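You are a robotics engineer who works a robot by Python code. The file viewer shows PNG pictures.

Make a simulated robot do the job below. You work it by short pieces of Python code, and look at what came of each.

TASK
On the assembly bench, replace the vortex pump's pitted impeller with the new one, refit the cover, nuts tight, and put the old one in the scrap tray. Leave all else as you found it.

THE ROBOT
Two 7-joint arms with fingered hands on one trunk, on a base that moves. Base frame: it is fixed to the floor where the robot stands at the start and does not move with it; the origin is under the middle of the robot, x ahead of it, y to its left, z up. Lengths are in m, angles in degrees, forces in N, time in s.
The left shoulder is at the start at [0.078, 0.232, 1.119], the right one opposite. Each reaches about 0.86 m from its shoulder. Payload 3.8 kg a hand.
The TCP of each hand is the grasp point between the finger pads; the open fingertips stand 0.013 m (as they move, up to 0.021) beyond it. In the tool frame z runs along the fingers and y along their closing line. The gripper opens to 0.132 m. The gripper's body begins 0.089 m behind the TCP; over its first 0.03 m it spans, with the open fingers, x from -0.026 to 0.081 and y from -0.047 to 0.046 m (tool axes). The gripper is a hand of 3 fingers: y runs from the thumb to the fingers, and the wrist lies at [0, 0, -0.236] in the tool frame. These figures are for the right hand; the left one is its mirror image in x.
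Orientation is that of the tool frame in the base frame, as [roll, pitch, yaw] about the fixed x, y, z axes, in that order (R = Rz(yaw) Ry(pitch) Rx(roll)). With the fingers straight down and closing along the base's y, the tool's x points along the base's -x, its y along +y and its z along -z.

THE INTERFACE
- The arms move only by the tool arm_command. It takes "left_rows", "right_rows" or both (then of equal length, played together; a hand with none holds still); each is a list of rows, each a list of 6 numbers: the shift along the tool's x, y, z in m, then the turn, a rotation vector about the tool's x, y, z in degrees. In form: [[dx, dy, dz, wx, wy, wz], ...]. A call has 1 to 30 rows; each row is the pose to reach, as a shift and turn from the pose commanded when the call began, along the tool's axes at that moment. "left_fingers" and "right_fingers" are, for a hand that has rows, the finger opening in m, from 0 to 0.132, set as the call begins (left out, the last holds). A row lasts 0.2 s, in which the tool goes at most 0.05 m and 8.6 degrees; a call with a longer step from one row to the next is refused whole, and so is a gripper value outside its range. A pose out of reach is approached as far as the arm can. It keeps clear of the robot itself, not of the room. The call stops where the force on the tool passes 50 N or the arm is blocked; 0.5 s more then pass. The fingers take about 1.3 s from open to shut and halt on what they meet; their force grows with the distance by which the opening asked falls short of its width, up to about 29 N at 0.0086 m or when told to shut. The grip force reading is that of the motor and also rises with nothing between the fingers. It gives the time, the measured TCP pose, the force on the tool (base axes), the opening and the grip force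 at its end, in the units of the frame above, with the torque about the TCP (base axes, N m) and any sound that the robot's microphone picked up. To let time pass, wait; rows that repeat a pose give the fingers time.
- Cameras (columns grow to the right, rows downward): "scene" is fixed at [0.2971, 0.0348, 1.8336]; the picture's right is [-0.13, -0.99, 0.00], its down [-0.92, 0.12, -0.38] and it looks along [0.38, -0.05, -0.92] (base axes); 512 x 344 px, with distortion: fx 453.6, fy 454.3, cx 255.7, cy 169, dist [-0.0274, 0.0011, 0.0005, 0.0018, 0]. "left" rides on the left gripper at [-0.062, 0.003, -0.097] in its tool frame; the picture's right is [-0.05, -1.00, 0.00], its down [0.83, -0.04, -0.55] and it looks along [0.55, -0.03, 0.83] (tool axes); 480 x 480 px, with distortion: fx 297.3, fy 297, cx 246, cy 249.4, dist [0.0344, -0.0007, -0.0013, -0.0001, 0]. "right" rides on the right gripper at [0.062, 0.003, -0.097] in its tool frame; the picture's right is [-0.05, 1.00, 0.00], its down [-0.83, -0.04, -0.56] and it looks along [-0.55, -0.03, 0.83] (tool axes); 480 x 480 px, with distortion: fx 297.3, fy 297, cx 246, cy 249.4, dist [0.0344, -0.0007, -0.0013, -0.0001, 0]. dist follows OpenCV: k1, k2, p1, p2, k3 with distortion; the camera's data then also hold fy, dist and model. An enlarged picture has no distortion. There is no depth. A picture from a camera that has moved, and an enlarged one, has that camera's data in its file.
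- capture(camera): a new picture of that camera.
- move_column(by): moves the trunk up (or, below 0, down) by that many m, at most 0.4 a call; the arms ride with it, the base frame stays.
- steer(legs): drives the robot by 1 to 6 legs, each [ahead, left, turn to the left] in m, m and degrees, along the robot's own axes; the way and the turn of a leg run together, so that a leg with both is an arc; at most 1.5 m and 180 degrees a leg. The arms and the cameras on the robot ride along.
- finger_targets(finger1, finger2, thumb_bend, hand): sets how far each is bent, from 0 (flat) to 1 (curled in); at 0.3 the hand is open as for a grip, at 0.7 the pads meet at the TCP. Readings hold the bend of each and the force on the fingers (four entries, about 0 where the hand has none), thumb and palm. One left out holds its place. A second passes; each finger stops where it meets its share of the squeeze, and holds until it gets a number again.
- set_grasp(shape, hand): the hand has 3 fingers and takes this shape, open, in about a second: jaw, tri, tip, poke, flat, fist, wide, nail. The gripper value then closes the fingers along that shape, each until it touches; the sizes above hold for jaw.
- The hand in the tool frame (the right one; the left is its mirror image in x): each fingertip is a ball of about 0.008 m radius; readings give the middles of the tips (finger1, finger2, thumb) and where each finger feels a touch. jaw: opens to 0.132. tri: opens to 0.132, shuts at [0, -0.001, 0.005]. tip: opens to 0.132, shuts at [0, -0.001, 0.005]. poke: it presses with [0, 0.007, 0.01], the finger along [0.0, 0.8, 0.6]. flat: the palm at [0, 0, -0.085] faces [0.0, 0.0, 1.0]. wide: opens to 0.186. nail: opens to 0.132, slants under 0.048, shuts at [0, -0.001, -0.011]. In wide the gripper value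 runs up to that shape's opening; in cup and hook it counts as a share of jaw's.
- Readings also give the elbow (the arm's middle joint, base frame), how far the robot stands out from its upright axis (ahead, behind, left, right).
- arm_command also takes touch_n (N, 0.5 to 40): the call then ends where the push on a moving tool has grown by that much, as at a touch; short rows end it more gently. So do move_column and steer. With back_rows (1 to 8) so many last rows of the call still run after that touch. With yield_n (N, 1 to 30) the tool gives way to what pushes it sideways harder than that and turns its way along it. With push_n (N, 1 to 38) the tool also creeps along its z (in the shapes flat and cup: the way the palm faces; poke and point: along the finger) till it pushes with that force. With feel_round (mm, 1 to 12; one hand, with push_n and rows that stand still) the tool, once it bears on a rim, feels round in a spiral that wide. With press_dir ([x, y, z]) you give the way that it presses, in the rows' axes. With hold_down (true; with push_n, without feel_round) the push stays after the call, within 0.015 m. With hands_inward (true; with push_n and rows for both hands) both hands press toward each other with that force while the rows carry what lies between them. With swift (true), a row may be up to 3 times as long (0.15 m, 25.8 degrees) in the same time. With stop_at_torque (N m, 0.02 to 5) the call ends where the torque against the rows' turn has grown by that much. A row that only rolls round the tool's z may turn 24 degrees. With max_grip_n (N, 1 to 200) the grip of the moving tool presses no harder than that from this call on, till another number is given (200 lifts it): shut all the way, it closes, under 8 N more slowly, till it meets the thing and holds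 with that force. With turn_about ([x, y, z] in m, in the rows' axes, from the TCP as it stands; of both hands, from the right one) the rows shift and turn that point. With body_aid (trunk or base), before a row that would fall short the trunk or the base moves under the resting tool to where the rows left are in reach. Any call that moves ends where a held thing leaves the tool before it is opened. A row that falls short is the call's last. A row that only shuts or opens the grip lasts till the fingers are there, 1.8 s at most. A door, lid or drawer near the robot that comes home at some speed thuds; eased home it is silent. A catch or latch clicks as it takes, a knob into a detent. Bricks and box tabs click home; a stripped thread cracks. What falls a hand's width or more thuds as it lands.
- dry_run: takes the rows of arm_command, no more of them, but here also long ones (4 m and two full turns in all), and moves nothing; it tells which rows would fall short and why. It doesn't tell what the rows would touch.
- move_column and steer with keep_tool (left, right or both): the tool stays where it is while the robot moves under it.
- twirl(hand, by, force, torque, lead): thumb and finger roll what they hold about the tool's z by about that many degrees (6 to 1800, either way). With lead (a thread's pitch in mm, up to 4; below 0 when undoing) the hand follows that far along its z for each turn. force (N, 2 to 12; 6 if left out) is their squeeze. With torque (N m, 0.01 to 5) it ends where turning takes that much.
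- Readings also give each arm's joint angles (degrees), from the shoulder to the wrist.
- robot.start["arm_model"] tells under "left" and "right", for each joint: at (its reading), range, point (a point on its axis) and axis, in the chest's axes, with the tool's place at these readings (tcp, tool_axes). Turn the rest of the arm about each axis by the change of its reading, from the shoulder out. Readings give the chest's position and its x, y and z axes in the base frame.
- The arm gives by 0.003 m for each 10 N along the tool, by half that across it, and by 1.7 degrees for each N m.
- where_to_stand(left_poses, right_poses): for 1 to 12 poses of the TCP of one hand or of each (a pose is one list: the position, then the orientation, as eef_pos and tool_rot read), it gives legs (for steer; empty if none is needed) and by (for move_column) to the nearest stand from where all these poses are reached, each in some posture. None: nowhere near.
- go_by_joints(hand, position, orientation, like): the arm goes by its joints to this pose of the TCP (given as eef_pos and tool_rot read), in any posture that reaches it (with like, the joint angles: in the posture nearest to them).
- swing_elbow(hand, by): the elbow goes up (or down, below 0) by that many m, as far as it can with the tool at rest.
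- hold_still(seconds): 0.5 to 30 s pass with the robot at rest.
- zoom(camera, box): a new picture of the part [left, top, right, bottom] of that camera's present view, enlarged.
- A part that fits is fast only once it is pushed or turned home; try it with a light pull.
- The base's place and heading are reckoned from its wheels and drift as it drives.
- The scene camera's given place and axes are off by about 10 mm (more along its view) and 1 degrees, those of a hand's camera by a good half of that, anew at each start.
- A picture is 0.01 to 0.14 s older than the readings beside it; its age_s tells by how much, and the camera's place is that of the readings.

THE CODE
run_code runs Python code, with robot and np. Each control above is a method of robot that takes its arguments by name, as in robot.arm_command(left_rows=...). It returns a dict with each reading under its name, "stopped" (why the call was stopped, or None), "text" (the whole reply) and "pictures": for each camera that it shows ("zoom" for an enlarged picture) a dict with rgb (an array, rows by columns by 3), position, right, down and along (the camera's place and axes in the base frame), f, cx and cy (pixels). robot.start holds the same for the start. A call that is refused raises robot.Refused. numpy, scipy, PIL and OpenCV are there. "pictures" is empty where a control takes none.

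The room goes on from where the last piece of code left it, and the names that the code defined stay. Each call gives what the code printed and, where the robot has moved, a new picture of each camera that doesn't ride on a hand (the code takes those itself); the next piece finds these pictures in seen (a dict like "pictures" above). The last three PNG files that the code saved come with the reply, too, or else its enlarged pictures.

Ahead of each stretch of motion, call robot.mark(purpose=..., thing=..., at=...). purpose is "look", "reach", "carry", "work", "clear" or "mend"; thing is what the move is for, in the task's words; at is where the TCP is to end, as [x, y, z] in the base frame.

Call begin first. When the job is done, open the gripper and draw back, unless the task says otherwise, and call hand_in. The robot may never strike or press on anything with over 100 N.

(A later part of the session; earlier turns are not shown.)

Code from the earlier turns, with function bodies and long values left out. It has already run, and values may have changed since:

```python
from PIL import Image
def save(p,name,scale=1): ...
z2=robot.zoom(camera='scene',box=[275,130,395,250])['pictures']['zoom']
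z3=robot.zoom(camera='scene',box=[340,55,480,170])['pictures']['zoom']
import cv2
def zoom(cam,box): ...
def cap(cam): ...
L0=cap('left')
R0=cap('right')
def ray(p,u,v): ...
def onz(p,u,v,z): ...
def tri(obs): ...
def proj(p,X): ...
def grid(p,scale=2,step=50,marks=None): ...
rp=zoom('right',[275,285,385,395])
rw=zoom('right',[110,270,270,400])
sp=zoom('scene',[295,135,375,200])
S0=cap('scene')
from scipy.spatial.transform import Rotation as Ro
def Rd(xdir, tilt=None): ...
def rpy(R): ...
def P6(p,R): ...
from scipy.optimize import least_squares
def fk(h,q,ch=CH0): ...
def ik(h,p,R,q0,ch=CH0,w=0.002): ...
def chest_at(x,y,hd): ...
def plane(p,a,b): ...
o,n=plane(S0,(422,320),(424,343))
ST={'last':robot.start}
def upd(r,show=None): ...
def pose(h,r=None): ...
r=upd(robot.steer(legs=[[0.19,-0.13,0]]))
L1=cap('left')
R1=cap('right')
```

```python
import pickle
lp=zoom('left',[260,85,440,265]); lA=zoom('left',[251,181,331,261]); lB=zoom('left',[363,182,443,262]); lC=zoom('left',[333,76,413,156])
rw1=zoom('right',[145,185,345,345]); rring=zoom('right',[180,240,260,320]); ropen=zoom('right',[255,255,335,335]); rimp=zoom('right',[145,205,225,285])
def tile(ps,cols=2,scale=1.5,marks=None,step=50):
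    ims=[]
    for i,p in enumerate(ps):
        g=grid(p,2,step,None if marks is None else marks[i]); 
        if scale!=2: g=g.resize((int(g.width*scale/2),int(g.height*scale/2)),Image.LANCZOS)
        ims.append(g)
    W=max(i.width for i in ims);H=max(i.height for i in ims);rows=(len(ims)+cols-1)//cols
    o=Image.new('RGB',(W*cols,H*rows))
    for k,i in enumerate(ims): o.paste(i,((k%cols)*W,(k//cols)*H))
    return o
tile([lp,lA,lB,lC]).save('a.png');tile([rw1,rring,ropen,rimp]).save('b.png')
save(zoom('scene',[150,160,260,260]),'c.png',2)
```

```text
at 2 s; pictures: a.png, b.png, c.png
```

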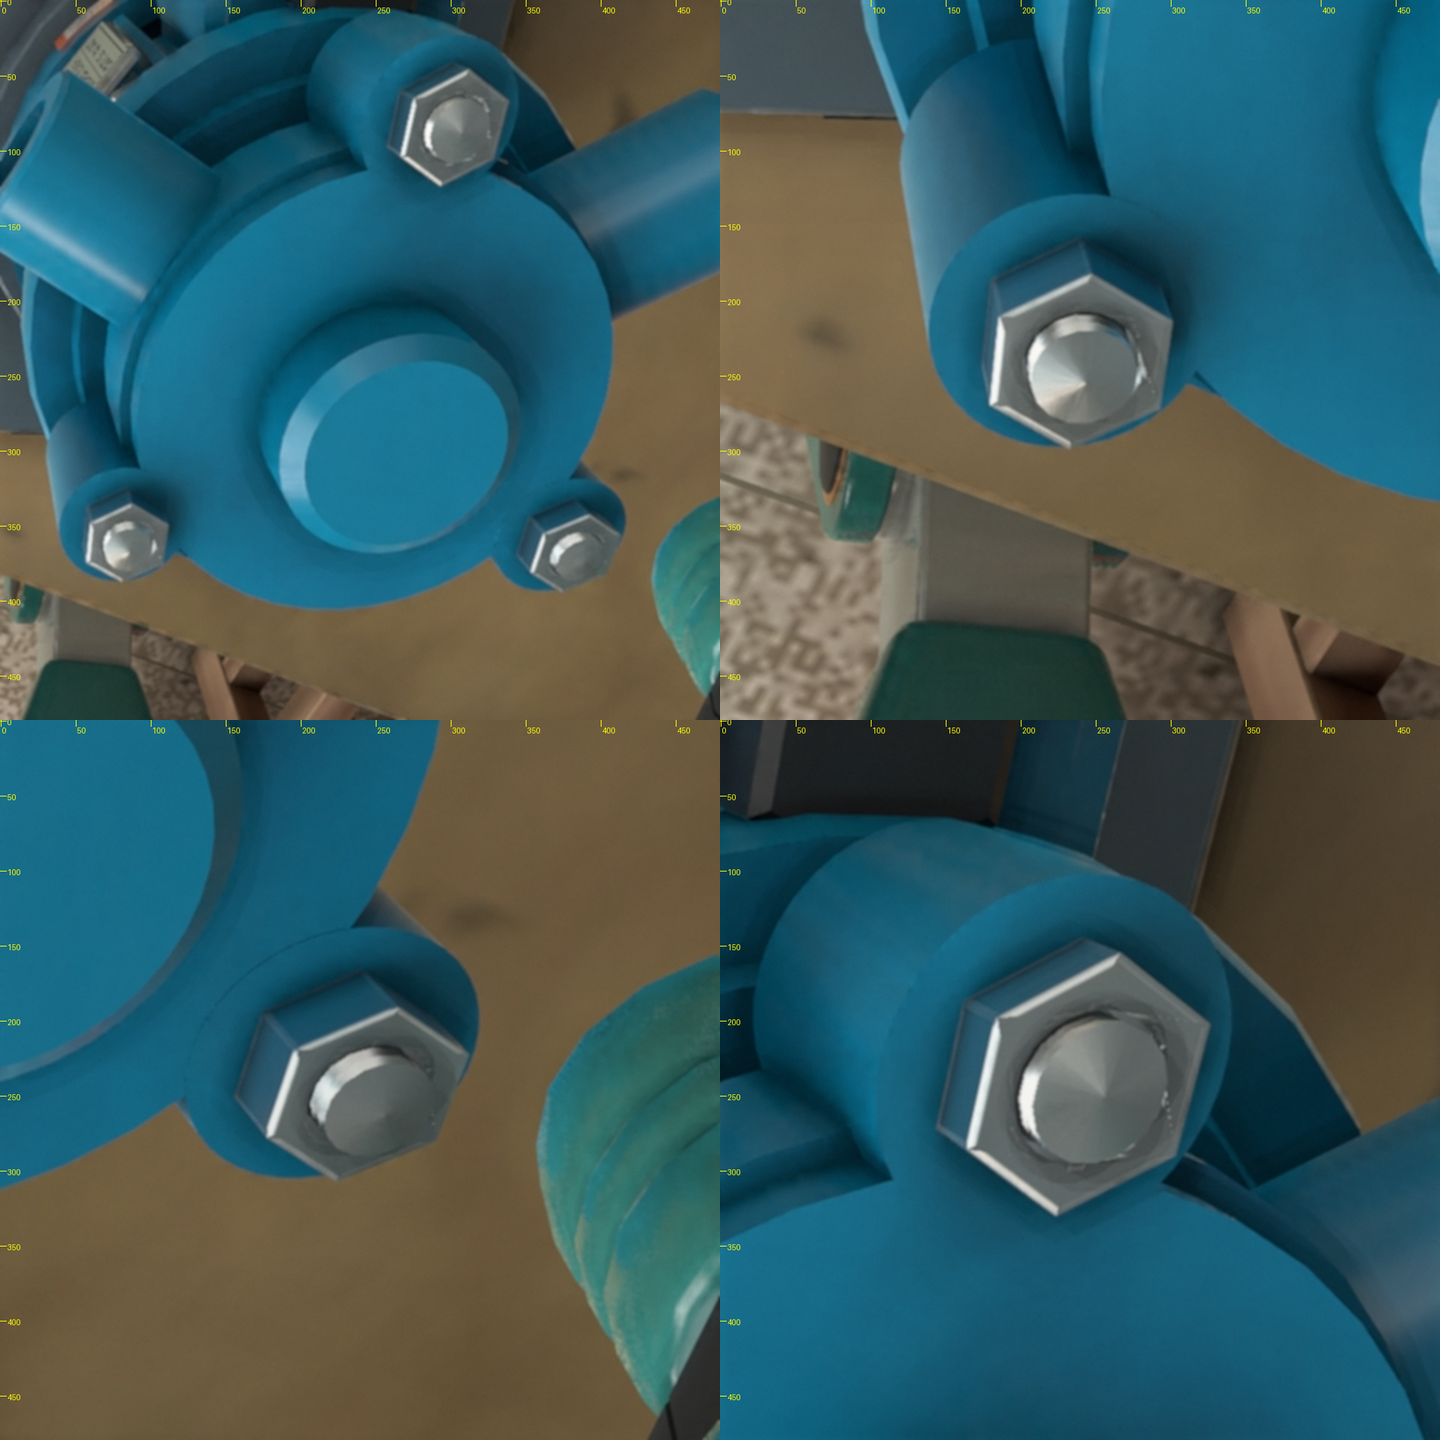

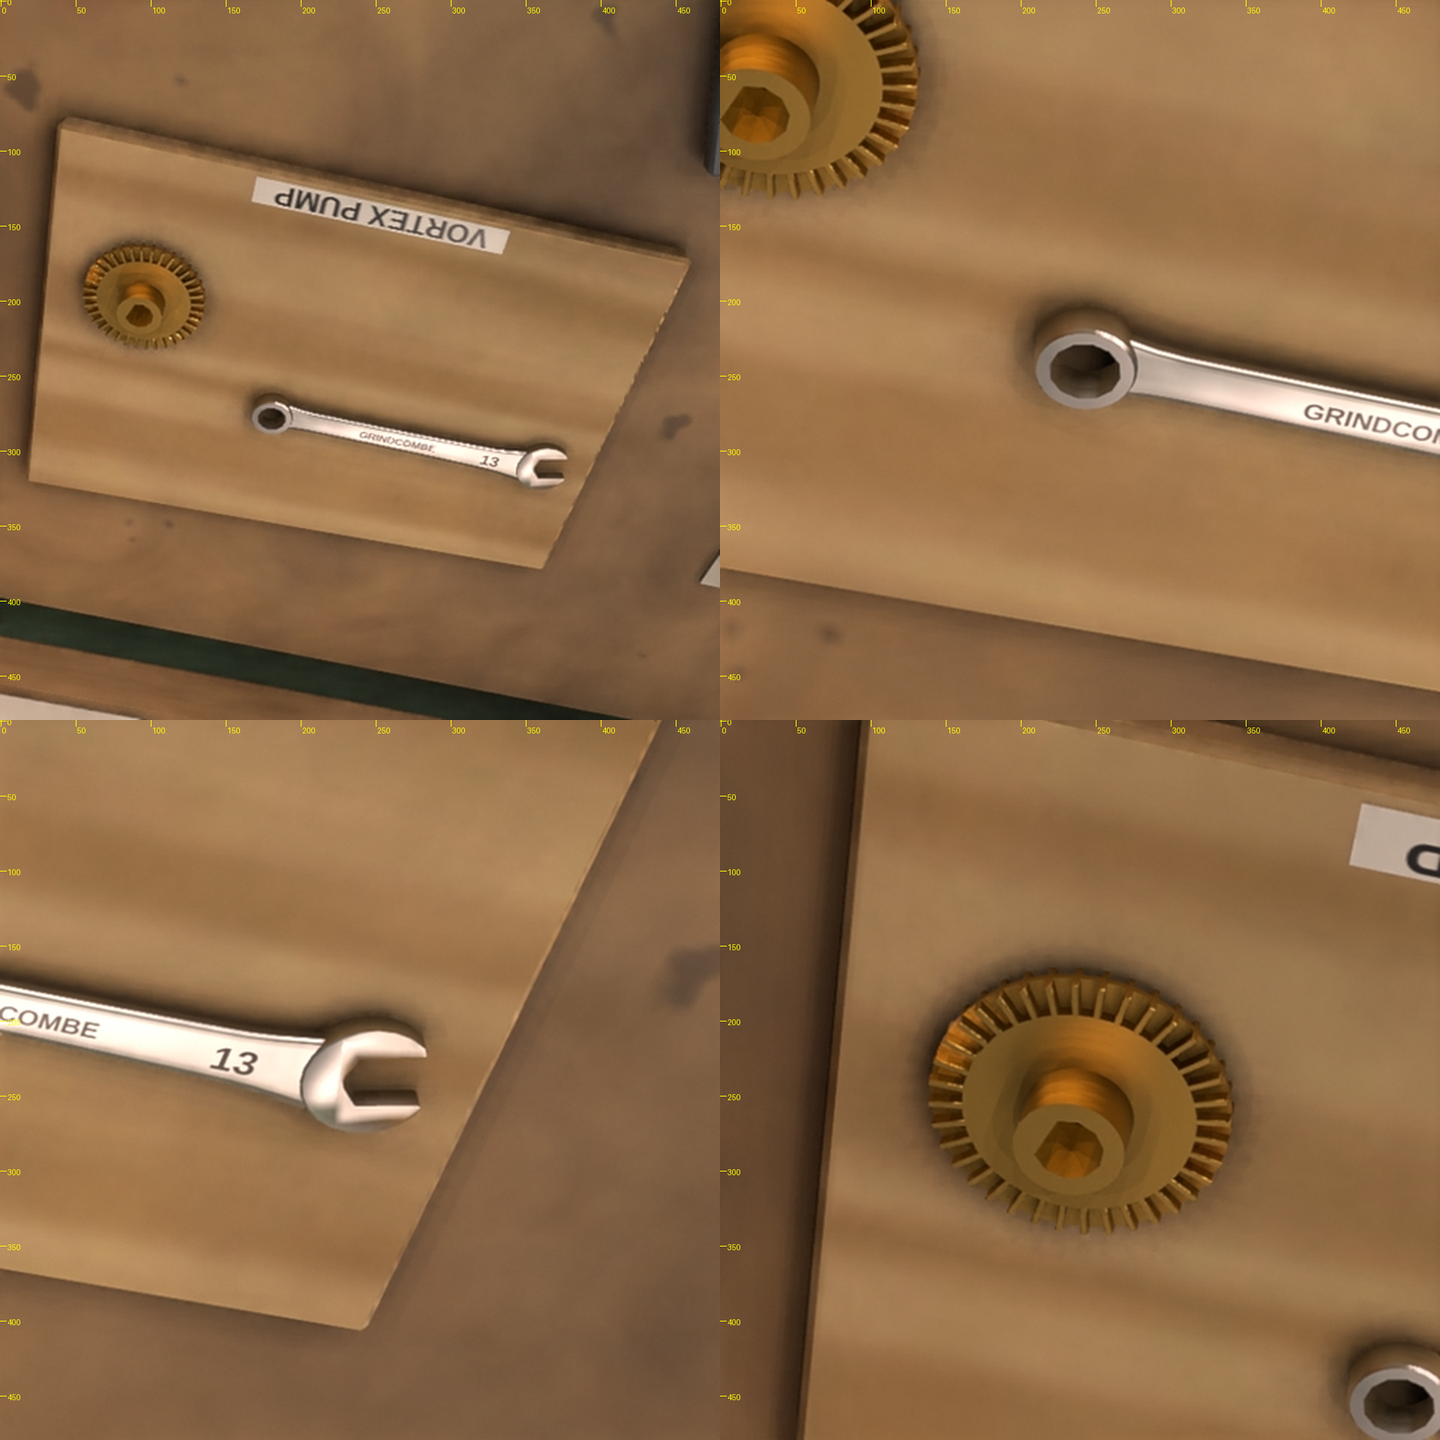

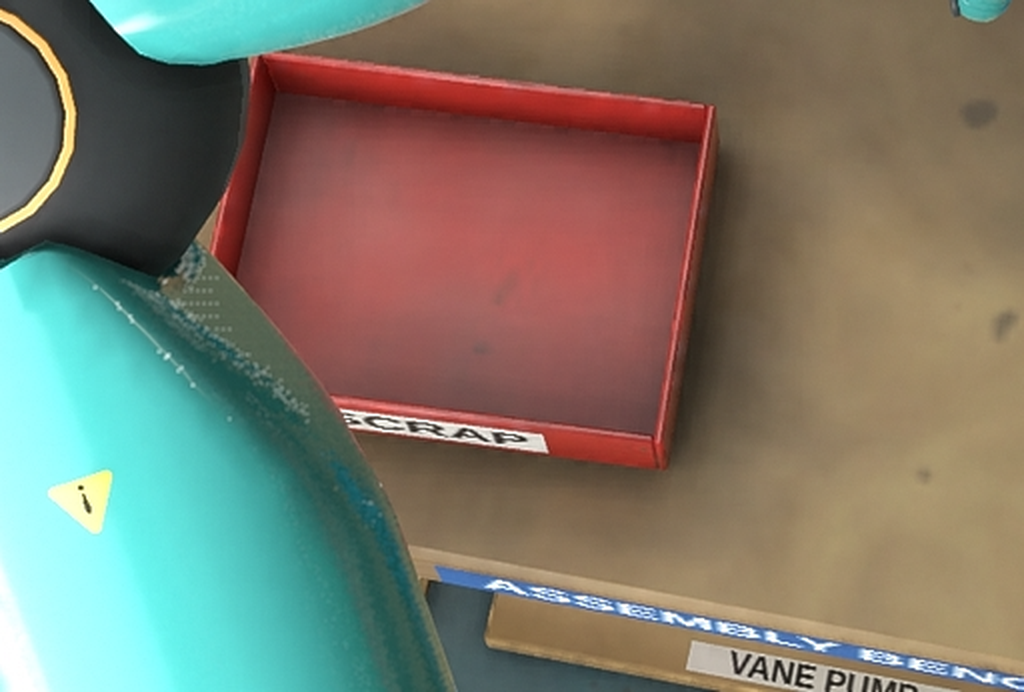

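```python
def camR(p):
    M=np.stack([p['right'],p['down'],p['along']],1);u,s,vt=np.linalg.svd(M);return u@vt
VIEWS={}   # name -> dict(cam,pos,R,epoch)
def addview(name,cam,p,epoch=1): VIEWS[name]=dict(cam=cam,pos=np.array(p['position']),R=camR(p),epoch=epoch)
def nrm(p,u,v):
    if 'dist' in p:
        K=np.array([[p['f'],0,p['cx']],[0,p['fy'],p['cy']],[0,0,1]])
        return cv2.undistortPoints(np.array([[[float(u),float(v)]]]),K,np.array(p['dist']))[0,0]
    return np.array([(u-p['cx'])/p['f'],(v-p['cy'])/p['f']])
OBS=[]  # view, point name, normalized xy, sigma (normalized)
def ob(view,p,name,X,Y,scale=1,off=(0,0),s=1.0):
    u=(X-off[0])/scale-(0.5 if scale!=1 else 0);v=(Y-off[1])/scale-(0.5 if scale!=1 else 0)
    OBS.append((view,name,nrm(p,u,v),s/p['f']))
addview('S','scene',S0);addview('R0','right',R0,0);addview('L1','left',L1);addview('R1','right',R1)
def obnut(view,p,n,cs,scale,off=(0,0),s=1.2):
    for k,c in enumerate(cs):
        if c is not None: ob(view,p,f'n{n}{k}',*c,scale,off,s)
obnut('L1',lA,'A',[(1092,273),(1001,316),(989,403),(1070,448),(1162,406),(1172,320)],1.5,(720,0))
obnut('L1',lB,'B',[(398,1007),(297,1050),(266,1136),(339,1180),(438,1141),(469,1054)],1.5,(0,720))
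obnut('L1',lC,'C',[(1119,953),(998,1018),(967,1148),(1058,1215),(1177,1153),(1210,1024)],1.5,(720,720))
obnut('S',sp,'A',[(406,449),(375,476),(382,513),(423,525),(455,498),(448,461)],2)
obnut('S',sp,'B',[(814,379),(781,405),(787,443),(827,455),(859,428),(854,390)],2)
obnut('S',sp,'C',[(522,92),(490,117),(496,153),(535,164),(567,139),(561,103)],2)
obnut('R0',rp,'A',[(800,548),(849,532),(858,497),(808,476),(762,496),(757,532)],2)
obnut('R0',rp,'B',[(263,574),(310,558),(313,522),(266,503),(221,522),(220,557)],2)
obnut('R0',rp,'C',[(495,831),(536,820),(543,790),(503,773),(459,787),(455,817)],2)
ob('S',sp,'boss',598,316,2,s=1.5);ob('R0',rp,'boss',543,694,2,s=2);ob('L1',lp,'boss',406,452,1.5,s=2)
# board top corners (prefix b: common height)
for nm,a,b,c in [('b_nl',(71,269),(918,377),(689,264)),('b_nr',(436,310),(34,229),(61,125)),('b_fl',(86,48),(780,738),(542,568)),('b_fr',(424,86),(35,632),(29,479)),
   ('b_l1',(181,262),(657,371),(502,254)),('b_l2',(181,276),(664,345),(510,231)),('b_l3',(328,293),(309,285),(256,178)),('b_l4',(327,279),(305,311),(251,201))]:
    ob('S',z3,nm,*a,s=1.2);ob('R0',rw,nm,*b,2,s=1.2);ob('R1',rw1,nm,*c,1.5,s=1.2)
ob('S',z3,'ring',290,147);ob('R0',rw,'ring',362,565,2);ob('R1',rring,'ring',1085,370,1.5,(720,0))
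ob('S',z3,'hub',383,207);ob('R0',rw,'hub',156,457,2);ob('R1',rimp,'hub',1068,1149,1.5,(720,720))
# bench spots (prefix t: common height), plate corners (prefix p)
for nm,s_,r0,r1,l1 in [('t_1',(381,162),(475,541),(627,341),None),('t_2',(323,301),(570,403),(787,108),None),('t_3',(75,133),None,None,(409,69))]:
    ob('S',z2,nm,*s_,s=2)
    if r0: ob('R0',R0,nm,*r0,2,s=0.8)
    if r1: ob('R1',R1,nm,*r1,2,s=0.8)
    if l1: ob('L1',L1,nm,*l1,2,s=0.8)
ob('S',z2,'p_fl',112,122,s=1.5);ob('L1',L1,'p_fl',469,70,2,s=0.8)
ob('S',z2,'p_nl',153,312,s=2);ob('L1',L1,'p_nl',467,386,2,s=0.8)
ob('R0',R0,'p_fr',529,603,2,s=0.8);ob('R1',R1,'p_fr',687,426,2,s=0.8);ob('L1',L1,'p_fr',800,75,2,s=1)
PRI=[]  # extra residual functions
def ba(verbose=True):
    names=sorted({o[1] for o in OBS if not (o[1][0]=='n' and o[1][1] in 'ABC' and len(o[1])==3)})
    idx={};x0=[]
    def add(k,v): idx[k]=slice(len(x0),len(x0)+len(v));x0.extend(v)
    for c in('scene','left','right'): add('c'+c,[0]*6)
    add('drift',[0]*3)
    for v in VIEWS:
        if VIEWS[v]['cam']!='scene': add('v'+v,[0]*6)
    add('pump',[0.614,-0.178,0.03,0.045,1.01,0.0075,0,0,0])
    for n in names:
        os_=[o for o in OBS if o[1]==n];A=np.zeros((3,3));b=np.zeros(3)
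        for o in os_:
            V=VIEWS[o[0]];d=V['R']@np.r_[o[2],1];d/=np.linalg.norm(d);M=np.eye(3)-np.outer(d,d);A+=M;b+=M@V['pos']
        A[2,2]+=1e-4;b[2]+=0.81e-4
        add(n,list(np.linalg.solve(A,b)))
    def campose(x,v):
        V=VIEWS[v];c=x[idx['c'+V['cam']]];R=V['R'];p=V['pos']
        if V['cam']!='scene':
            e=x[idx['v'+v]];R=Ro.from_rotvec(e[3:]).as_matrix()@R;p=p+e[:3]
        p=p+R@c[:3];R=R@Ro.from_rotvec(c[3:]).as_matrix()
        if V['epoch']==0:
            d=x[idx['drift']];Rz=Ro.from_rotvec([0,0,d[2]]).as_matrix();p=Rz@p+[d[0],d[1],0];R=Rz@R
        return p,R
    def point(x,n):
        if n in idx: return x[idx[n]]
        P=x[idx['pump']];j='CAB'.index(n[1]);a=P[2]+j*2*np.pi/3;b=P[6+j]+int(n[2])*np.pi/3
        return np.array([P[0]+P[3]*np.cos(a)+P[5]*np.cos(b),P[1]+P[3]*np.sin(a)+P[5]*np.sin(b),P[4]])
    def f(x):
        cp={v:campose(x,v) for v in VIEWS};r=[]
        for v,n,xy,s in OBS:
            p,R=cp[v];c=R.T@(point(x,n)-p);r.extend((c[:2]/c[2]-xy)/s)
        c=x[idx['cscene']];r.extend(c/np.r_[.007,.007,.012,[np.radians(.7)]*3])
        for h in('left','right'): r.extend(x[idx['c'+h]]/np.r_[.004,.004,.006,[np.radians(.45)]*3])
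        r.extend(x[idx['drift']]/[.003,.003,np.radians(.3)])
        for v in VIEWS:
            if 'v'+v in idx: r.extend(x[idx['v'+v]]/np.r_[[.001]*3,[np.radians(.1)]*3])
        for pre in('b_','t_','p_'):
            zs=np.array([x[idx[n]][2] for n in names if n.startswith(pre)])
            if len(zs): r.extend((zs-zs.mean())/0.0003)
        P=x[idx['pump']];r.extend((x[idx['boss']][:2]-P[:2])/0.0003)
        for g in PRI: r.extend(g(lambda n:point(x,n),lambda v:cp[v]))
        return np.array(r)
    s=least_squares(f,np.array(x0,float),loss='soft_l1',x_scale=0.001)
    x=s.x;cov=np.linalg.pinv(s.jac.T@s.jac);sd=np.sqrt(np.diag(cov))
    out=dict(x={k:x[i] for k,i in idx.items()},sd={k:sd[i] for k,i in idx.items()},cp={v:campose(x,v) for v in VIEWS})
    if verbose:
        res=s.fun[:2*len(OBS)].reshape(-1,2);print('rms',np.sqrt((res**2).mean()))
        for o,e in zip(OBS,res):
            if np.abs(e).max()>2.5: print('  out',o[0],o[1],e)
        for k in idx:
            if verbose==True or k in verbose: print(k,out['x'][k],'+-',out['sd'][k])
    return out
B=ba()
for p in (L0,L1,R0,R1): print(camR(p)[:,2],camR(p)[:,0])
```

```text
rms 1.6319128041812614
  out R0 nA3 [3.0224 1.022 ]
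  out S t_2 [-0.8168 20.7593]
cscene [-0.0092 -0.0034  0.0039 -0.0011  0.0115  0.0168] +- [0.0052 0.0046 0.0088 0.0035 0.0038 0.0055]
cleft [-0.0012  0.006   0.0013 -0.003  -0.0024 -0.0036] +- [0.0035 0.0072 0.004  0.0037 0.004  0.0049]
cright [-0.0032  0.0009  0.0093  0.0012  0.0009 -0.0041] +- [0.0041 0.0034 0.0068 0.0035 0.0043 0.0053]
drift [ 0.0004  0.0004 -0.0008] +- [0.0024 0.0023 0.0027]
vR0 [ 0.      0.      0.0001  0.0005 -0.     -0.0002] +- [0.001  0.001  0.0009 0.0017 0.0016 0.0017]
vL1 [-0.0002  0.0001  0.0001  0.0002  0.0001  0.0001] +- [0.001  0.001  0.001  0.0017 0.0017 0.0017]
vR1 [ 0.0001 -0.0002 -0.0002 -0.0006  0.0001  0.0003] +- [0.001  0.001  0.0009 0.0018 0.0016 0.0017]
pump [ 0.6162 -0.1812  0.0285  0.0443  1.0059  0.0075  0.031   0.0291  0.0314] +- [0.0053 0.0035 0.0057 0.0005 0.0068 0.0001 0.0088 0.0098 0.0106]
b_fl [ 0.9583 -0.328   0.8105] +- [0.008  0.0045 0.0083]
b_fr [ 0.8742 -0.615   0.8105] +- [0.0075 0.0063 0.0083]
b_l1 [ 0.7403 -0.3569  0.8105] +- [0.0062 0.0042 0.0083]
b_l2 [ 0.7278 -0.3534  0.8105] +- [0.0061 0.0041 0.0083]
b_l3 [ 0.6944 -0.4697  0.8105] +- [0.006  0.0048 0.0083]
b_l4 [ 0.7063 -0.4732  0.8105] +- [0.0061 0.0049 0.0083]
b_nl [ 0.7488 -0.2665  0.8104] +- [0.0063 0.0039 0.0083]
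b_nr [ 0.665  -0.5537  0.8105] +- [0.006  0.0055 0.0083]
boss [ 0.6164 -0.1811  1.0173] +- [0.0053 0.0035 0.0067]
hub [ 0.7558 -0.5306  0.8285] +- [0.0065 0.0054 0.0083]
p_fl [ 0.6976 -0.0943  0.8101] +- [0.0059 0.0038 0.0084]
p_fr [ 0.7028 -0.2619  0.8101] +- [0.0059 0.0038 0.0084]
p_nl [ 0.5289 -0.098   0.8101] +- [0.0055 0.0039 0.0084]
ring [ 0.8288 -0.4748  0.8197] +- [0.007  0.005  0.0084]
t_1 [ 0.6308 -0.3137  0.8003] +- [0.0056 0.0039 0.0084]
t_2 [ 0.4895 -0.2271  0.8003] +- [0.0052 0.0038 0.0084]
t_3 [ 0.6964 -0.0629  0.8003] +- [0.0059 0.0039 0.0084]
[-0.5542 -0.0306 -0.8318] [ 0.0547 -0.9985  0.0003]
[-0.5544 -0.0315 -0.8317] [ 0.053  -0.9986  0.0024]
[ 0.5565 -0.029  -0.8304] [ 0.052   0.9986 -0.0001]
[ 0.5554 -0.0304 -0.8311] [ 0.0536  0.9986 -0.0006]
at 2 s; pictures: none, as the robot has not moved
```

```python
OBS[:]=[o for o in OBS if not(o[0]=='S' and o[1]=='t_2')]
B=ba(verbose=['cscene','cleft','cright','pump','ring','hub','b_nl'])
def corr(p,cam,view=None):
    q=dict(p)
    if view: pos,R=B['cp'][view]
    else:
        c=B['x']['c'+cam];R=camR(p);pos=np.array(p['position'])+R@c[:3];R=R@Ro.from_rotvec(c[3:]).as_matrix()
    q.update(position=pos,right=R[:,0],down=R[:,1],along=R[:,2]);return q
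q=corr(ropen,'right','R1')
for nm,X,Y in [('tip near',426,1057),('tip far',419,1106),('throat',343,1082),('h1',300,1040),('h2',301,1105),('h3',0,987),('h4',0,1030)]:
    print(nm,onz(q,X/1.5-.5,(Y-720)/1.5-.5,0.8165))
gp=np.array([0.836,-0.449,0.82]);Rw=Rd(-106)
chn=(np.array(ST['last']['chest position']),np.array(ST['last']['chest axes']).T)
qh,e,er=ik('right',gp+[0,0,0.09],Rw,np.array([115,65,-90,70,-75,85,40.]),chn);print(qh,e,er)
print(ik('right',gp,Rw,qh,chn))
q0=np.array(ST['last']['right_joint angles'])
for s in np.linspace(0,1,9):
    p,R,el=fk('right',q0+(qh-q0)*s,chn);print(p,R[:,2],el)
```

```text
rms 0.7363366202960124
  out R0 nA3 [2.9219 1.0022]
cscene [-0.0094 -0.0031  0.0046 -0.001   0.0119  0.0165] +- [0.0053 0.0046 0.0089 0.0035 0.0038 0.0055]
cleft [-0.0012  0.0063  0.0015 -0.0028 -0.0022 -0.0034] +- [0.0035 0.0073 0.004  0.0037 0.004  0.0049]
cright [-0.0033  0.0011  0.0089  0.002   0.0009 -0.0041] +- [0.0041 0.0035 0.0069 0.0035 0.0043 0.0053]
pump [ 0.6159 -0.1811  0.0284  0.0443  1.006   0.0075  0.0309  0.0292  0.0312] +- [0.0054 0.0035 0.0057 0.0005 0.0069 0.0001 0.0088 0.0098 0.0106]
b_nl [ 0.7487 -0.2665  0.8101] +- [0.0064 0.0039 0.0084]
hub [ 0.7559 -0.5309  0.828 ] +- [0.0066 0.0054 0.0085]
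ring [ 0.8289 -0.475   0.8194] +- [0.0072 0.0051 0.0086]
tip near [ 0.8673 -0.3197  0.8165]
tip far [ 0.8816 -0.3205  0.8165]
throat [ 0.8737 -0.3373  0.8165]
h1 [ 0.8612 -0.347   0.8165]
h2 [ 0.8801 -0.3463  0.8165]
h3 [ 0.8433 -0.4109  0.8165]
h4 [ 0.8553 -0.4113  0.8165]
[114.0735  61.2621 -90.132   58.2418 -74.8479  85.4267  36.5002] 2.826993574958314e-06 0.000982091490440357
(array([105.9658,  58.4279, -91.3101,  57.6774, -76.3482,  76.3223,  36.5799]), np.float64(7.181131698318175e-07), np.float64(0.0002846203566945416))
[ 0.532  -0.4082  1.1614] [ 0.0001  0.001  -1.    ] [ 0.2996 -0.584   1.3302]
[ 0.5692 -0.4686  1.161 ] [ 0.0967  0.1727 -0.9802] [ 0.2909 -0.6247  1.2886]
[ 0.6058 -0.5191  1.1351] [ 0.1552  0.3087 -0.9384] [ 0.3003 -0.654   1.2416]
[ 0.6452 -0.5475  1.0884] [ 0.1666  0.4051 -0.899 ] [ 0.327  -0.6692  1.1963]
[ 0.6871 -0.5489  1.0317] [ 0.1338  0.4564 -0.8797] [ 0.3677 -0.6687  1.1592]
[ 0.7277 -0.5277  0.9763] [ 0.0711  0.4515 -0.8894] [ 0.4168 -0.6524  1.1357]
[ 0.7645 -0.4955  0.932 ] [ 0.0046  0.3769 -0.9262] [ 0.4676 -0.6215  1.1285]
[ 0.799  -0.4661  0.9069] [-0.0304  0.2241 -0.9741] [ 0.5132 -0.5784  1.138 ]
[ 0.836 -0.449  0.91 ] [ 0.  0. -1.] [ 0.5476 -0.5263  1.1624]
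at 2 s; pictures: none, as the robot has not moved
```

```python
gp=np.array([0.8388,-0.4446,0.823]);Rw=Rd(-108)
CMD={}
robot.mark(purpose='reach',thing='wrench',at=gp.tolist())
hp=gp+[0,0,0.085]
r=upd(robot.go_by_joints(hand='right',position=hp.tolist(),orientation=rpy(Rw).tolist(),like=qh.tolist()),'right')
CMD['right']=(hp.copy(),Rw.copy())
print(r['text'])
R2=cap('right');save(R2,'a.png',2)
```

```text
t 6.4 stop None | p [ 0.8397 -0.445   0.9083] rot [180.0, -0.2, -107.9] F [0.4, -0.1, -0.6] T [0.0, 0.01, 0.01] w 0.1321 g 0.0
time: 6.4
left_eef_pos: [0.6325, -0.1114, 1.0855]
left_tool_rot: [180.0, 0.0, 180.0]
left_wrist_force: [0.2, 0.0, -0.5]
left_ft_torque: [0.01, 0.01, -0.03]
left_grip_width: 0.1318
left_grasp_force: 0.1
left_shape: jaw
left_bend: [0.3, 0.3, 0.3]
left_finger forces: [0.0, 0.0, 0.0, 0.0, 0.0, 0.0]
left_fingertips: [[-0.0119, 0.0742, 0.0059], [0.0121, 0.0736, 0.0047], [0.0004, -0.0749, 0.0036]]
left_joint angles: [138.9, 48.1, -79.1, 93.9, -60.8, 96.0, -12.1]
left_elbow: [0.5453, 0.1714, 1.2806]
right_eef_pos: [0.8397, -0.445, 0.9083]
right_tool_rot: [180.0, -0.2, -107.9]
right_wrist_force: [0.4, -0.1, -0.6]
right_ft_torque: [0.0, 0.01, 0.01]
right_grip_width: 0.1321
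right_grasp_force: 0.0
right_shape: jaw
right_bend: [0.3, 0.3, 0.3]
right_finger forces: [0.0, 0.0, 0.1, 0.0, 0.1, 0.0]
right_fingertips: [[0.0122, 0.0733, 0.0056], [-0.0119, 0.0731, 0.0046], [0.0, -0.0748, 0.0038]]
right_joint angles: [113.5, 60.1, -88.9, 57.2, -75.9, 86.0, 38.7]
right_elbow: [0.5521, -0.5227, 1.1562]
trunk travel left (down, up): [-0.4, 0.082]
robot x, y, heading: [0.1949, -0.1312, -0.2]
stands out: [0.73, 0.28, 0.358, 0.464]
chest position: [0.2274, -0.1283, 1.1013]
chest axes: [[0.915, -0.0009, -0.4034], [0.0009, 1.0, -0.0001], [0.4034, -0.0003, 0.915]]
at 6 s; pictures: scene, a.png
```

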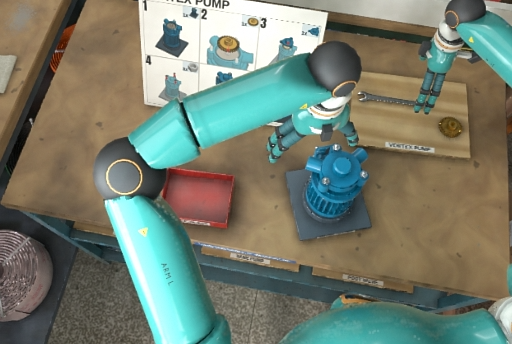

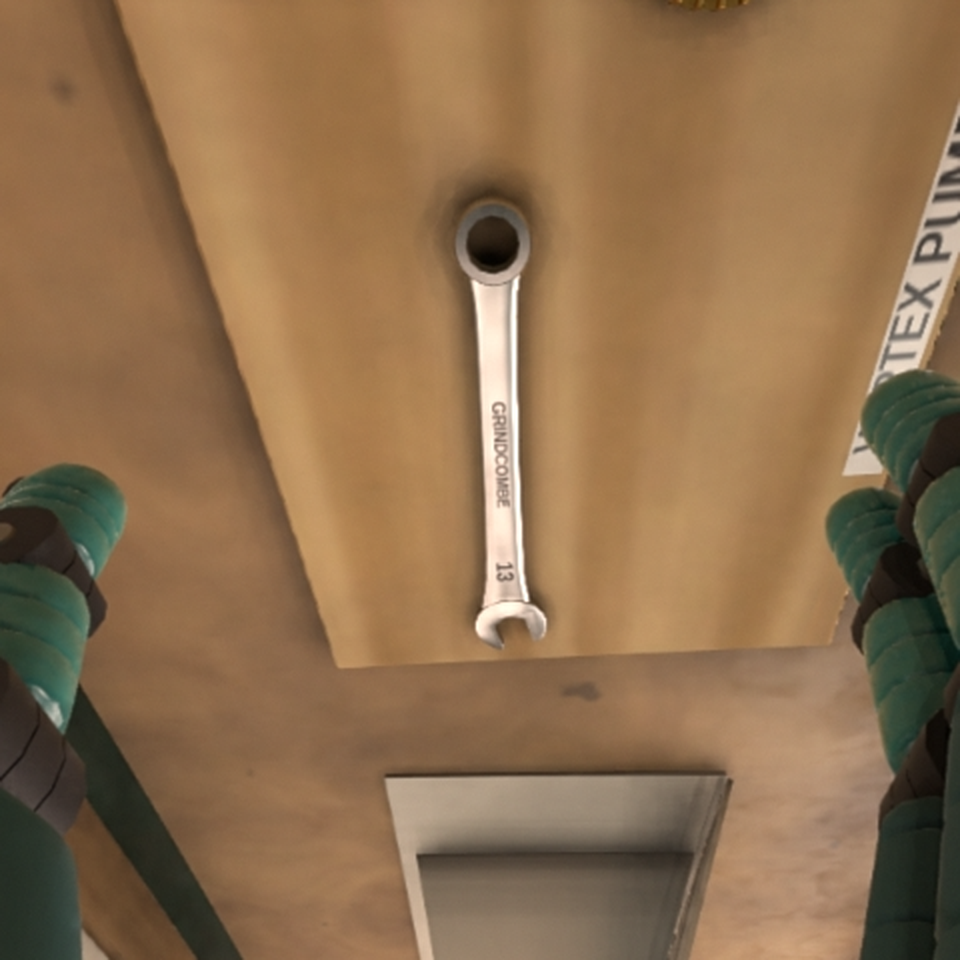

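```python
r2a=zoom('right',[206,85,286,165]);r2b=zoom('right',[215,265,295,345]);r2c=zoom('right',[150,290,440,410]);r2d=zoom('right',[400,170,480,250])
s2=zoom('scene',[350,85,435,120])
tile([r2a,r2b,r2c,r2d]).save('a.png')
```

```text
at 6 s; pictures: a.png
```

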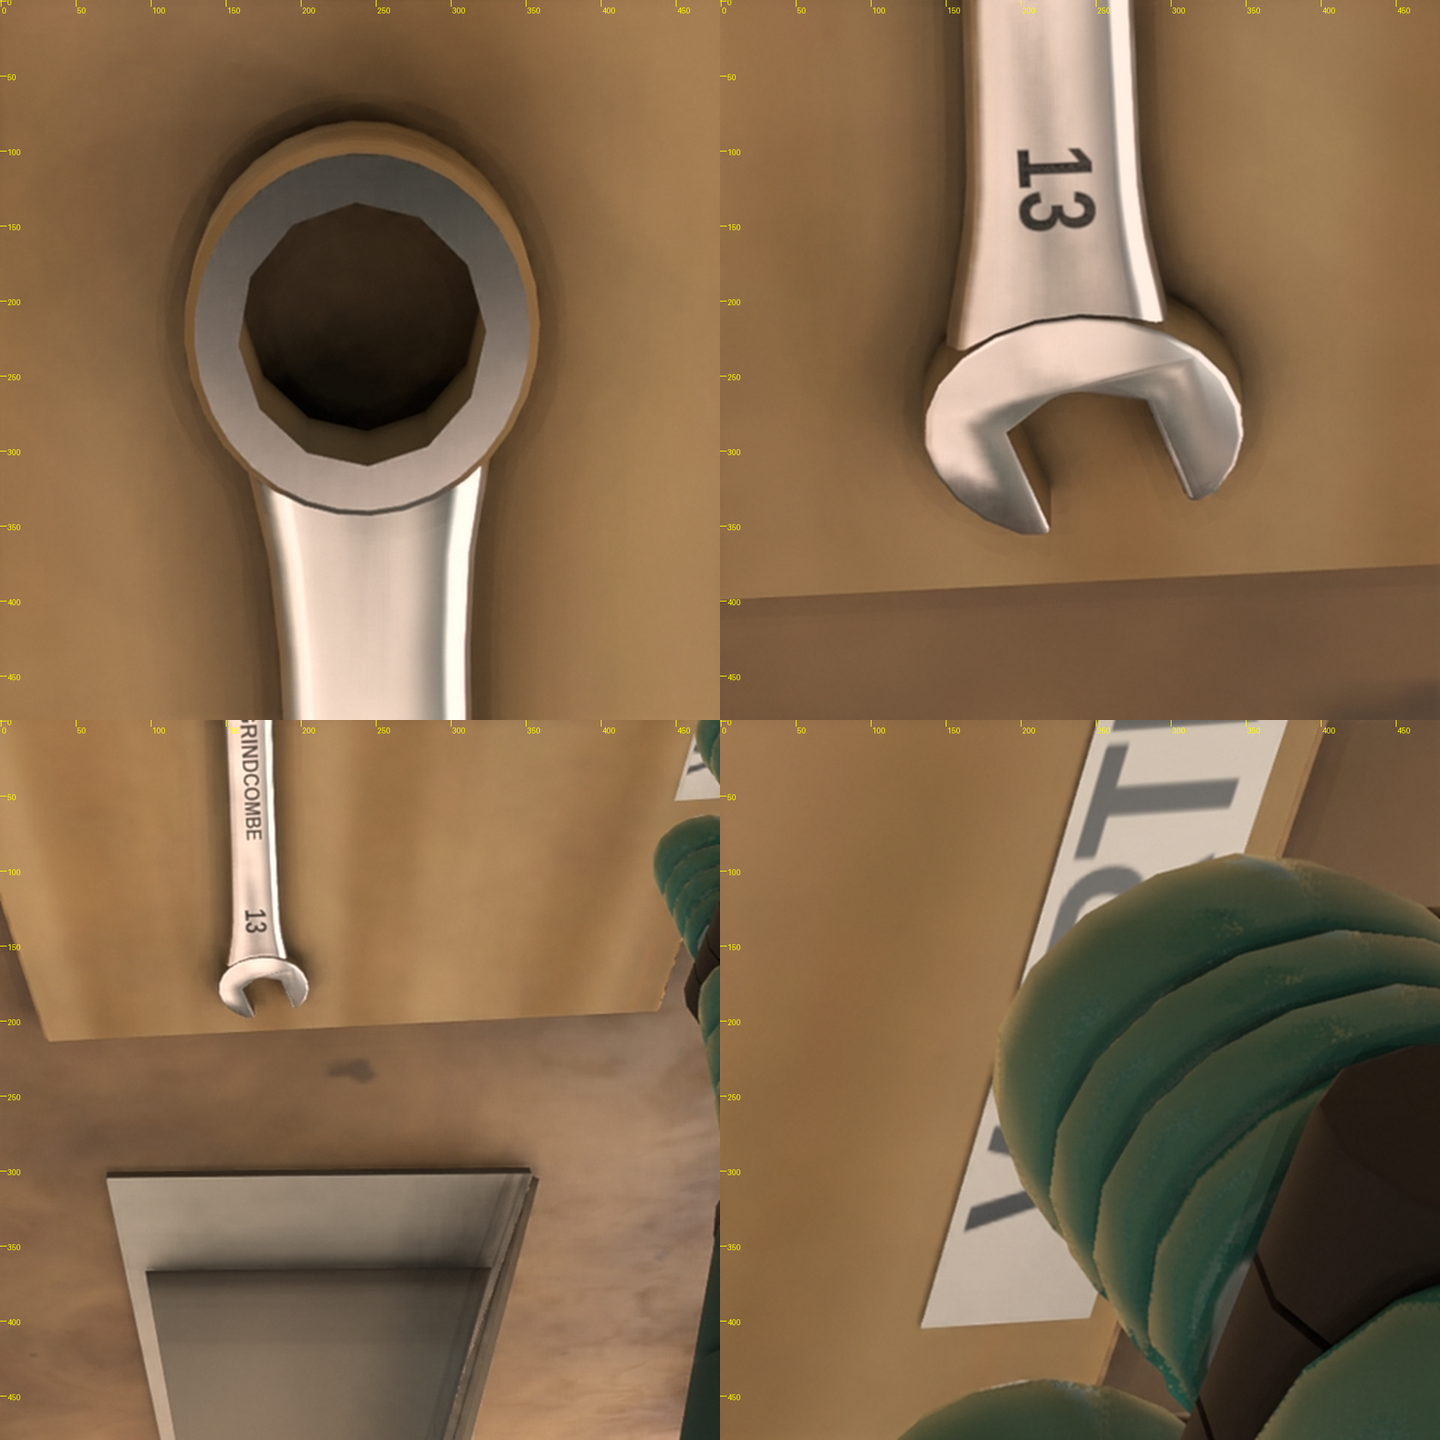

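```python
addview('R2','right',R2)
ob('R2',r2a,'ring',363,334,1.5,s=2)
ob('R2',r2c,'b_fl',49,1041,1.5,(0,720));ob('R2',r2c,'b_nl',657,1011,1.5,(0,720));ob('R2',r2d,'b_l1',921,1328,1.5,(720,720),s=2);ob('R2',r2d,'b_l2',1090,1318,1.5,(720,720),s=2)
ob('R2',r2c,'t_4',351,1071,1.5,(0,720),s=2);ob('R1',rw1,'t_4',677,426,1.5,s=2);ob('R0',rw,'t_4',945,560,2,s=3);ob('S',z3,'t_4',30,158,s=2)
ob('R2',R2,'t_5',62,89,2,s=1);ob('R1',rw1,'t_5',169,524,1.5,s=1.5);ob('R0',rw,'t_5',246,678,2,s=1.5);ob('S',z3,'t_5',354,57,s=1.5)
for nm,a,b in [('w_t1',(1048,530),(419,1106)),('w_t2',(1192,498),(426,1057)),('w_c1',(1007,432),(355,1105)),('w_c2',(1149,399),(360,1056))]:
    ob('R2',r2b,nm,*a,1.5,(720,0),s=1.5);ob('R1',ropen,nm,*b,1.5,(0,720),s=2)
B=ba(verbose=['cscene','cleft','cright','pump','ring','hub','b_nl','t_1','w_t1','w_t2','w_c1','w_c2','vR2'])
q=corr(r2a,'right','R2');q2=corr(r2b,'right','R2')
zz=B['x']['ring'][2]
for X,Y in [(238,345),(487,330),(195,330),(530,320),(281,700),(470,700)]: print(onz(q,X/1.5-.5,Y/1.5-.5,zz-(0.002 if Y>600 else 0)))
for X,Y in [(965,10),(1135,10),(1048,530),(1192,498),(1007,432),(1149,399),(1075,392)]: print(onz(q2,(X-720)/1.5-.5,Y/1.5-.5,zz-0.002))
```

```text
rms 1.3255854357091108
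  out R0 nA3 [3.0938 1.1816]
  out R0 nC1 [ 0.4297 -2.6844]
  out S t_5 [-17.5773  -0.1315]
cscene [-0.0118 -0.0006  0.002  -0.0001  0.0103  0.0141] +- [0.0042 0.0038 0.0065 0.0031 0.0036 0.0057]
cleft [-0.0057  0.0096  0.0002 -0.0027 -0.001  -0.0055] +- [0.0019 0.0037 0.0038 0.0036 0.0041 0.0052]
cright [ 0.0011 -0.0005  0.006  -0.0019  0.0029 -0.0066] +- [0.0023 0.0029 0.0043 0.0026 0.004  0.0053]
vR2 [-0.0002 -0.0003 -0.0001  0.0003 -0.0005  0.0007] +- [0.001  0.001  0.0009 0.0017 0.0018 0.0017]
pump [ 0.6139 -0.1766  0.0309  0.0442  1.0092  0.0075  0.0335  0.0315  0.0339] +- [0.0019 0.0016 0.0059 0.0003 0.0048 0.0001 0.009  0.01   0.0107]
b_nl [ 0.7474 -0.2616  0.8148] +- [0.0016 0.0017 0.0048]
hub [ 0.7543 -0.5247  0.8326] +- [0.0027 0.0024 0.0051]
ring [ 0.8273 -0.469   0.8238] +- [0.0022 0.0023 0.0049]
t_1 [ 0.6297 -0.3088  0.8025] +- [0.0019 0.0019 0.005 ]
w_c1 [ 0.879  -0.3286  0.8206] +- [0.002  0.0021 0.0049]
w_c2 [ 0.8652 -0.3279  0.8205] +- [0.0019 0.0021 0.0049]
w_t1 [ 0.88   -0.3147  0.8204] +- [0.002  0.0021 0.0049]
w_t2 [ 0.8656 -0.314   0.8204] +- [0.0019 0.002  0.0049]
[ 0.8347 -0.4711  0.8238]
[ 0.8201 -0.4666  0.8238]
[ 0.8368 -0.4728  0.8238]
[ 0.8175 -0.4662  0.8238]
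[ 0.8404 -0.4492  0.8218]
[ 0.8287 -0.4448  0.8218]
[ 0.8649 -0.3766  0.8218]
[ 0.8518 -0.3717  0.8218]
[ 0.8794 -0.3161  0.8218]
[ 0.8652 -0.3155  0.8218]
[ 0.8786 -0.3297  0.8218]
[ 0.8649 -0.3292  0.8218]
[ 0.871  -0.3324  0.8218]
at 6 s; pictures: none, as the robot has not moved
```

```python
OBS[:]=[o for o in OBS if not(o[0]=='S' and o[1]=='t_5')]
B=ba(verbose=['cscene','cleft','cright','pump','ring','b_nl','t_1'])
from scipy.spatial.transform import Slerp
from scipy.interpolate import PchipInterpolator
def torow(h,p,R,base=None):
    p0,R0_=base or CMD[h]
    return [float(v) for v in np.r_[R0_.T@(p-p0),Ro.from_matrix(R0_.T@R).as_rotvec(degrees=True)]]
def plan(h,wps,step=0.04,astep=7.5,n=None,blend=0.03,ease=True):
    """poses along waypoints (corners rounded), eased in time"""
    P=[CMD[h][0]]+[np.array(w[0],float) for w in wps];Rs=[CMD[h][1]]
    for w in wps: Rs.append(Rs[-1] if w[1] is None else w[1])
    d=[max(np.linalg.norm(P[i+1]-P[i])/step,np.degrees(Ro.from_matrix(Rs[i].T@Rs[i+1]).magnitude())/astep,1e-4) for i in range(len(wps))]
    s=np.r_[0,np.cumsum(d)];sl=Slerp(s,Ro.from_matrix(np.array(Rs)));P=np.array(P)
    N=n or int(np.ceil(s[-1]+(1 if ease and s[-1]>1.5 else 0)))
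    N=max(N,1)
    w=np.ones(N)
    if ease and N>2: w[0]=w[-1]=0.5
    t=np.cumsum(w)/w.sum()*s[-1]
    out=[]
    for k,tt in enumerate(t):
        tt=min(tt,s[-1]);b=min(blend/step,tt,s[-1]-tt)
        ts=np.linspace(tt-b,tt+b,9)
        p=np.array([np.interp(ts,s,P[:,i]).mean() for i in range(3)])
        out.append((p,sl([tt])[0].as_matrix()))
    return out
def run(poses,fingers=None,quiet=False,**kw):
    """poses: {hand:[(p,R)..]}"""
    N=max(len(v) for v in poses.values());r=None
    for h in poses: poses[h]=poses[h]+[poses[h][-1]]*(N-len(poses[h]))
    for i in range(0,N,30):
        a=dict(kw)
        for h,v in poses.items():
            a[h+'_rows']=[torow(h,*x) for x in v[i:i+30]]
            if fingers and h in fingers and i==0: a[h+'_fingers']=fingers[h]
        r=upd(robot.arm_command(**a))
        for h,v in poses.items():
            if r['stopped'] or 'push_n' in kw or 'yield_n' in kw:
                pm,Rm=pose(h,r);CMD[h]=(pm,Rm if ('yield_n' in kw or Ro.from_matrix(Rm.T@v[-1][1]).magnitude()>0.012) else v[-1][1])
            else: CMD[h]=(v[i:i+30][-1][0].copy(),v[i:i+30][-1][1].copy())
        if r['stopped']: break
    if not quiet:
        for h in poses: upd(r,h)
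        extra=[l for l in r['text'].split('\n') if not any(l.startswith(k) for k in('time','left_','right_','trunk','robot x','stands','chest'))]
        if extra: print(extra)
    return r
def mv(h,wps,f=None,pk={},**kw): return run({h:plan(h,wps,**pk)},None if f is None else {h:f},**kw)
CMD['left']=(np.array([0.6322,-0.1113,1.0857]),Rd(180))
gp=np.array([0.8374,-0.4386,0.829])
robot.mark(purpose='reach',thing='wrench',at=gp.tolist())
r=mv('right',[(gp+[0,0,0.016],Rw)],f=0.024,pk=dict(n=6))
print(r['right_fingertips'])
R3=cap('right');r3a=zoom('right',[150,130,340,320]);r3b=zoom('right',[210,330,290,410])
tile([R3,r3a,r3b,zoom('scene',[385,70,455,125])]).save('a.png')
```

```text
rms 0.7009720221158764
  out R0 nA3 [3.1037 1.2226]
  out R0 nC1 [ 0.3903 -2.6833]
cscene [-0.0124 -0.0008  0.0022 -0.0001  0.0108  0.0144] +- [0.0042 0.0038 0.0065 0.0032 0.0036 0.0057]
cleft [-0.0057  0.0093  0.0002 -0.0028 -0.001  -0.0054] +- [0.0019 0.0037 0.0038 0.0036 0.0041 0.0052]
cright [ 0.0011 -0.0005  0.0062 -0.0019  0.003  -0.0071] +- [0.0023 0.0029 0.0043 0.0027 0.0041 0.0054]
pump [ 0.6141 -0.1766  0.0308  0.0443  1.009   0.0075  0.0335  0.0314  0.0338] +- [0.0019 0.0016 0.0059 0.0003 0.0048 0.0001 0.009  0.01   0.0107]
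b_nl [ 0.7474 -0.2616  0.8148] +- [0.0016 0.0017 0.0048]
ring [ 0.8273 -0.4689  0.8238] +- [0.0022 0.0023 0.0049]
t_1 [ 0.6298 -0.3088  0.8022] +- [0.0019 0.0019 0.005 ]
t 8.1 stop None | p [ 0.8377 -0.4392  0.8452] rot [-179.9, -0.2, -108.1] F [-0.4, 0.1, -0.1] T [0.0, -0.02, 0.0] w 0.0423 g 0.0
["right joints allow a turn about the tool's z of: [130.0, -210.0]"]
[[0.012, 0.0237, 0.0061], [-0.0121, 0.0246, 0.0053], [0.0001, -0.0369, 0.0052]]
at 8 s; pictures: scene, a.png
```

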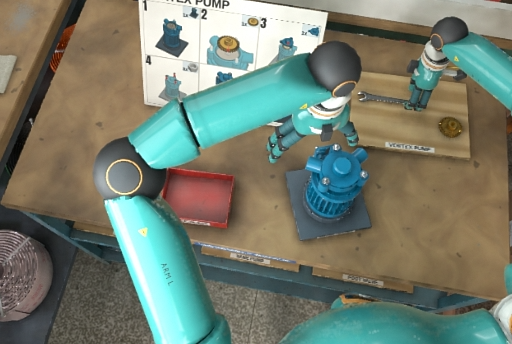

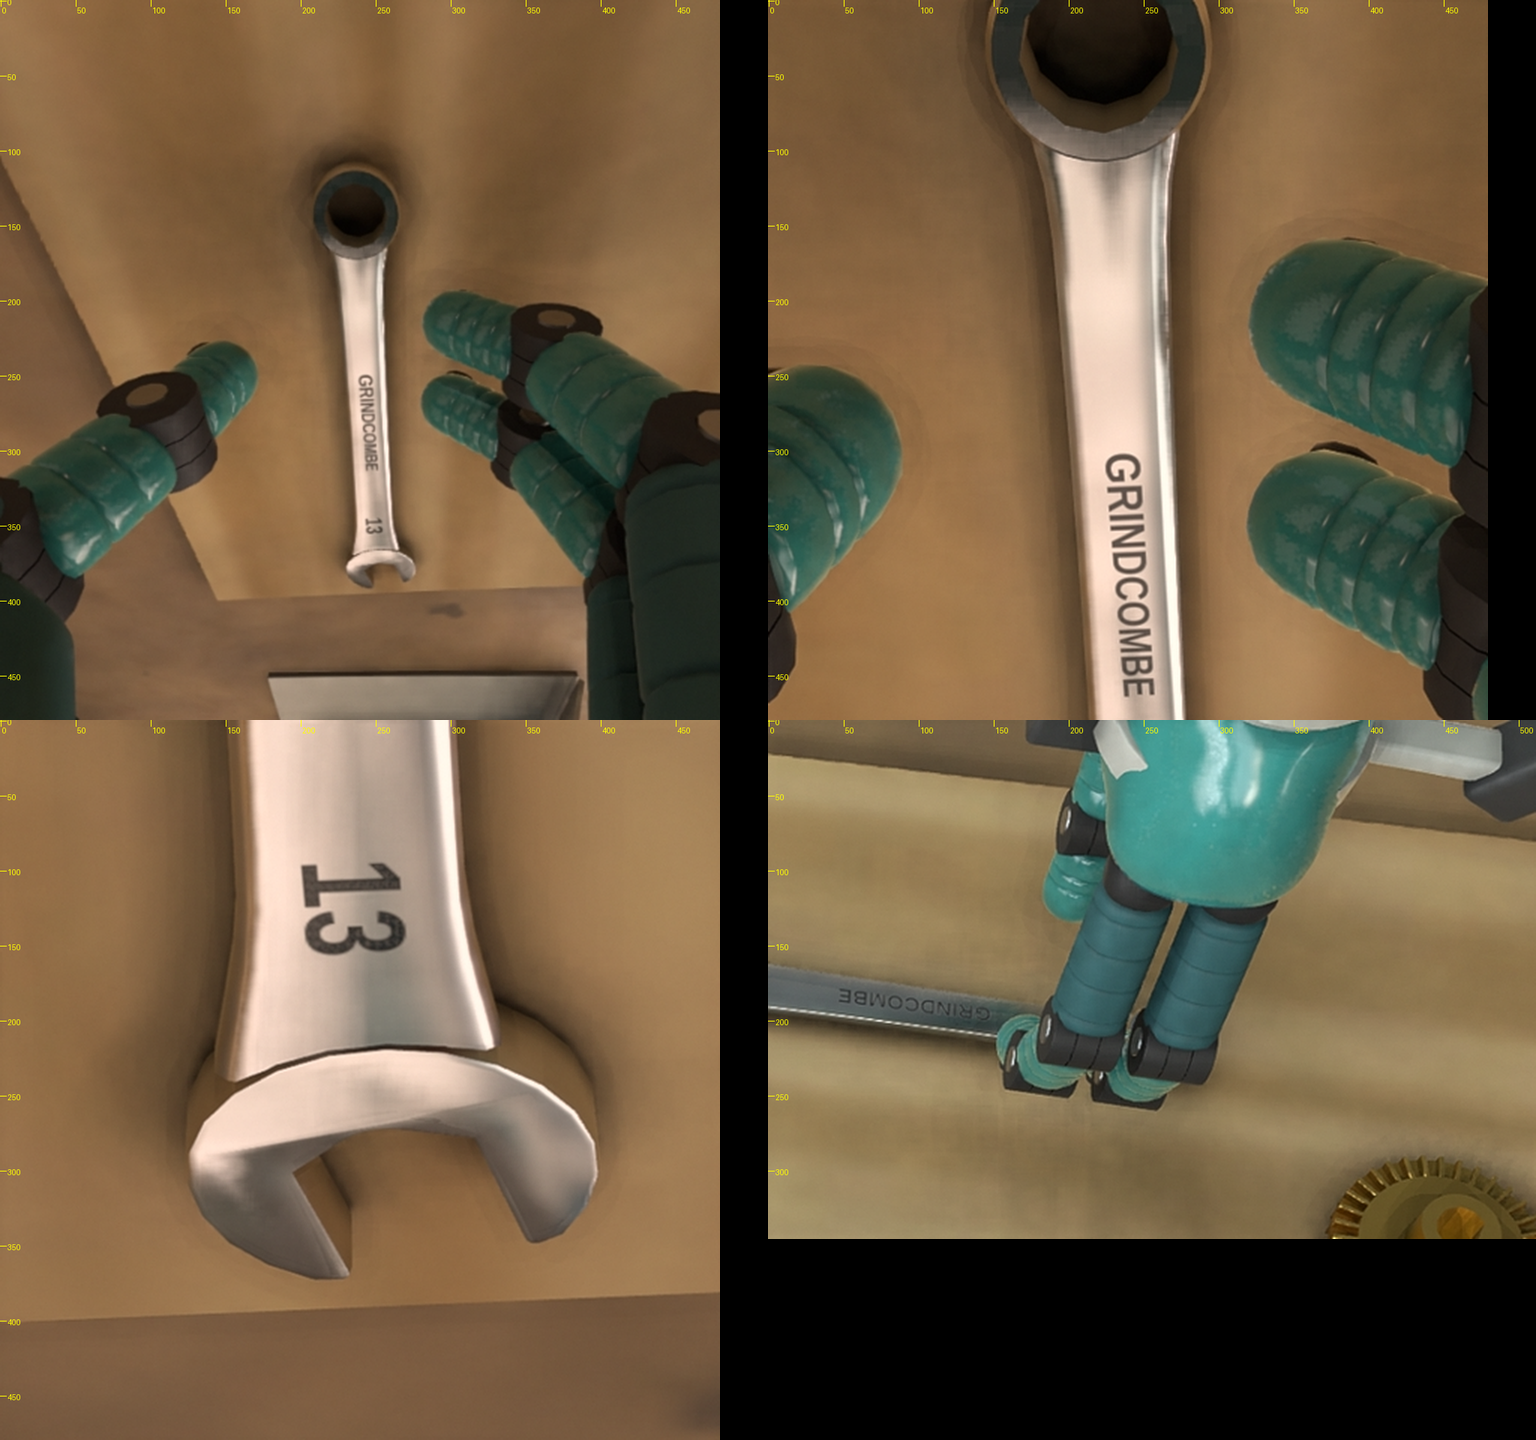

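```python
rr=robot.capture(camera='right');print(rr.keys());print(rr['text'])
R3=rr['pictures']['right'];r3a=zoom('right',[160,150,330,320]);r3b=zoom('right',[210,330,290,410]);r3c=zoom('right',[197,100,277,180]);r3d=zoom('right',[130,330,330,450])
tile([r3a,r3b,r3c,r3d]).save('a.png')
```

```text
dict_keys(['stopped', 'text', 'taken', 'pictures'])
taken
at 8 s; pictures: a.png
```

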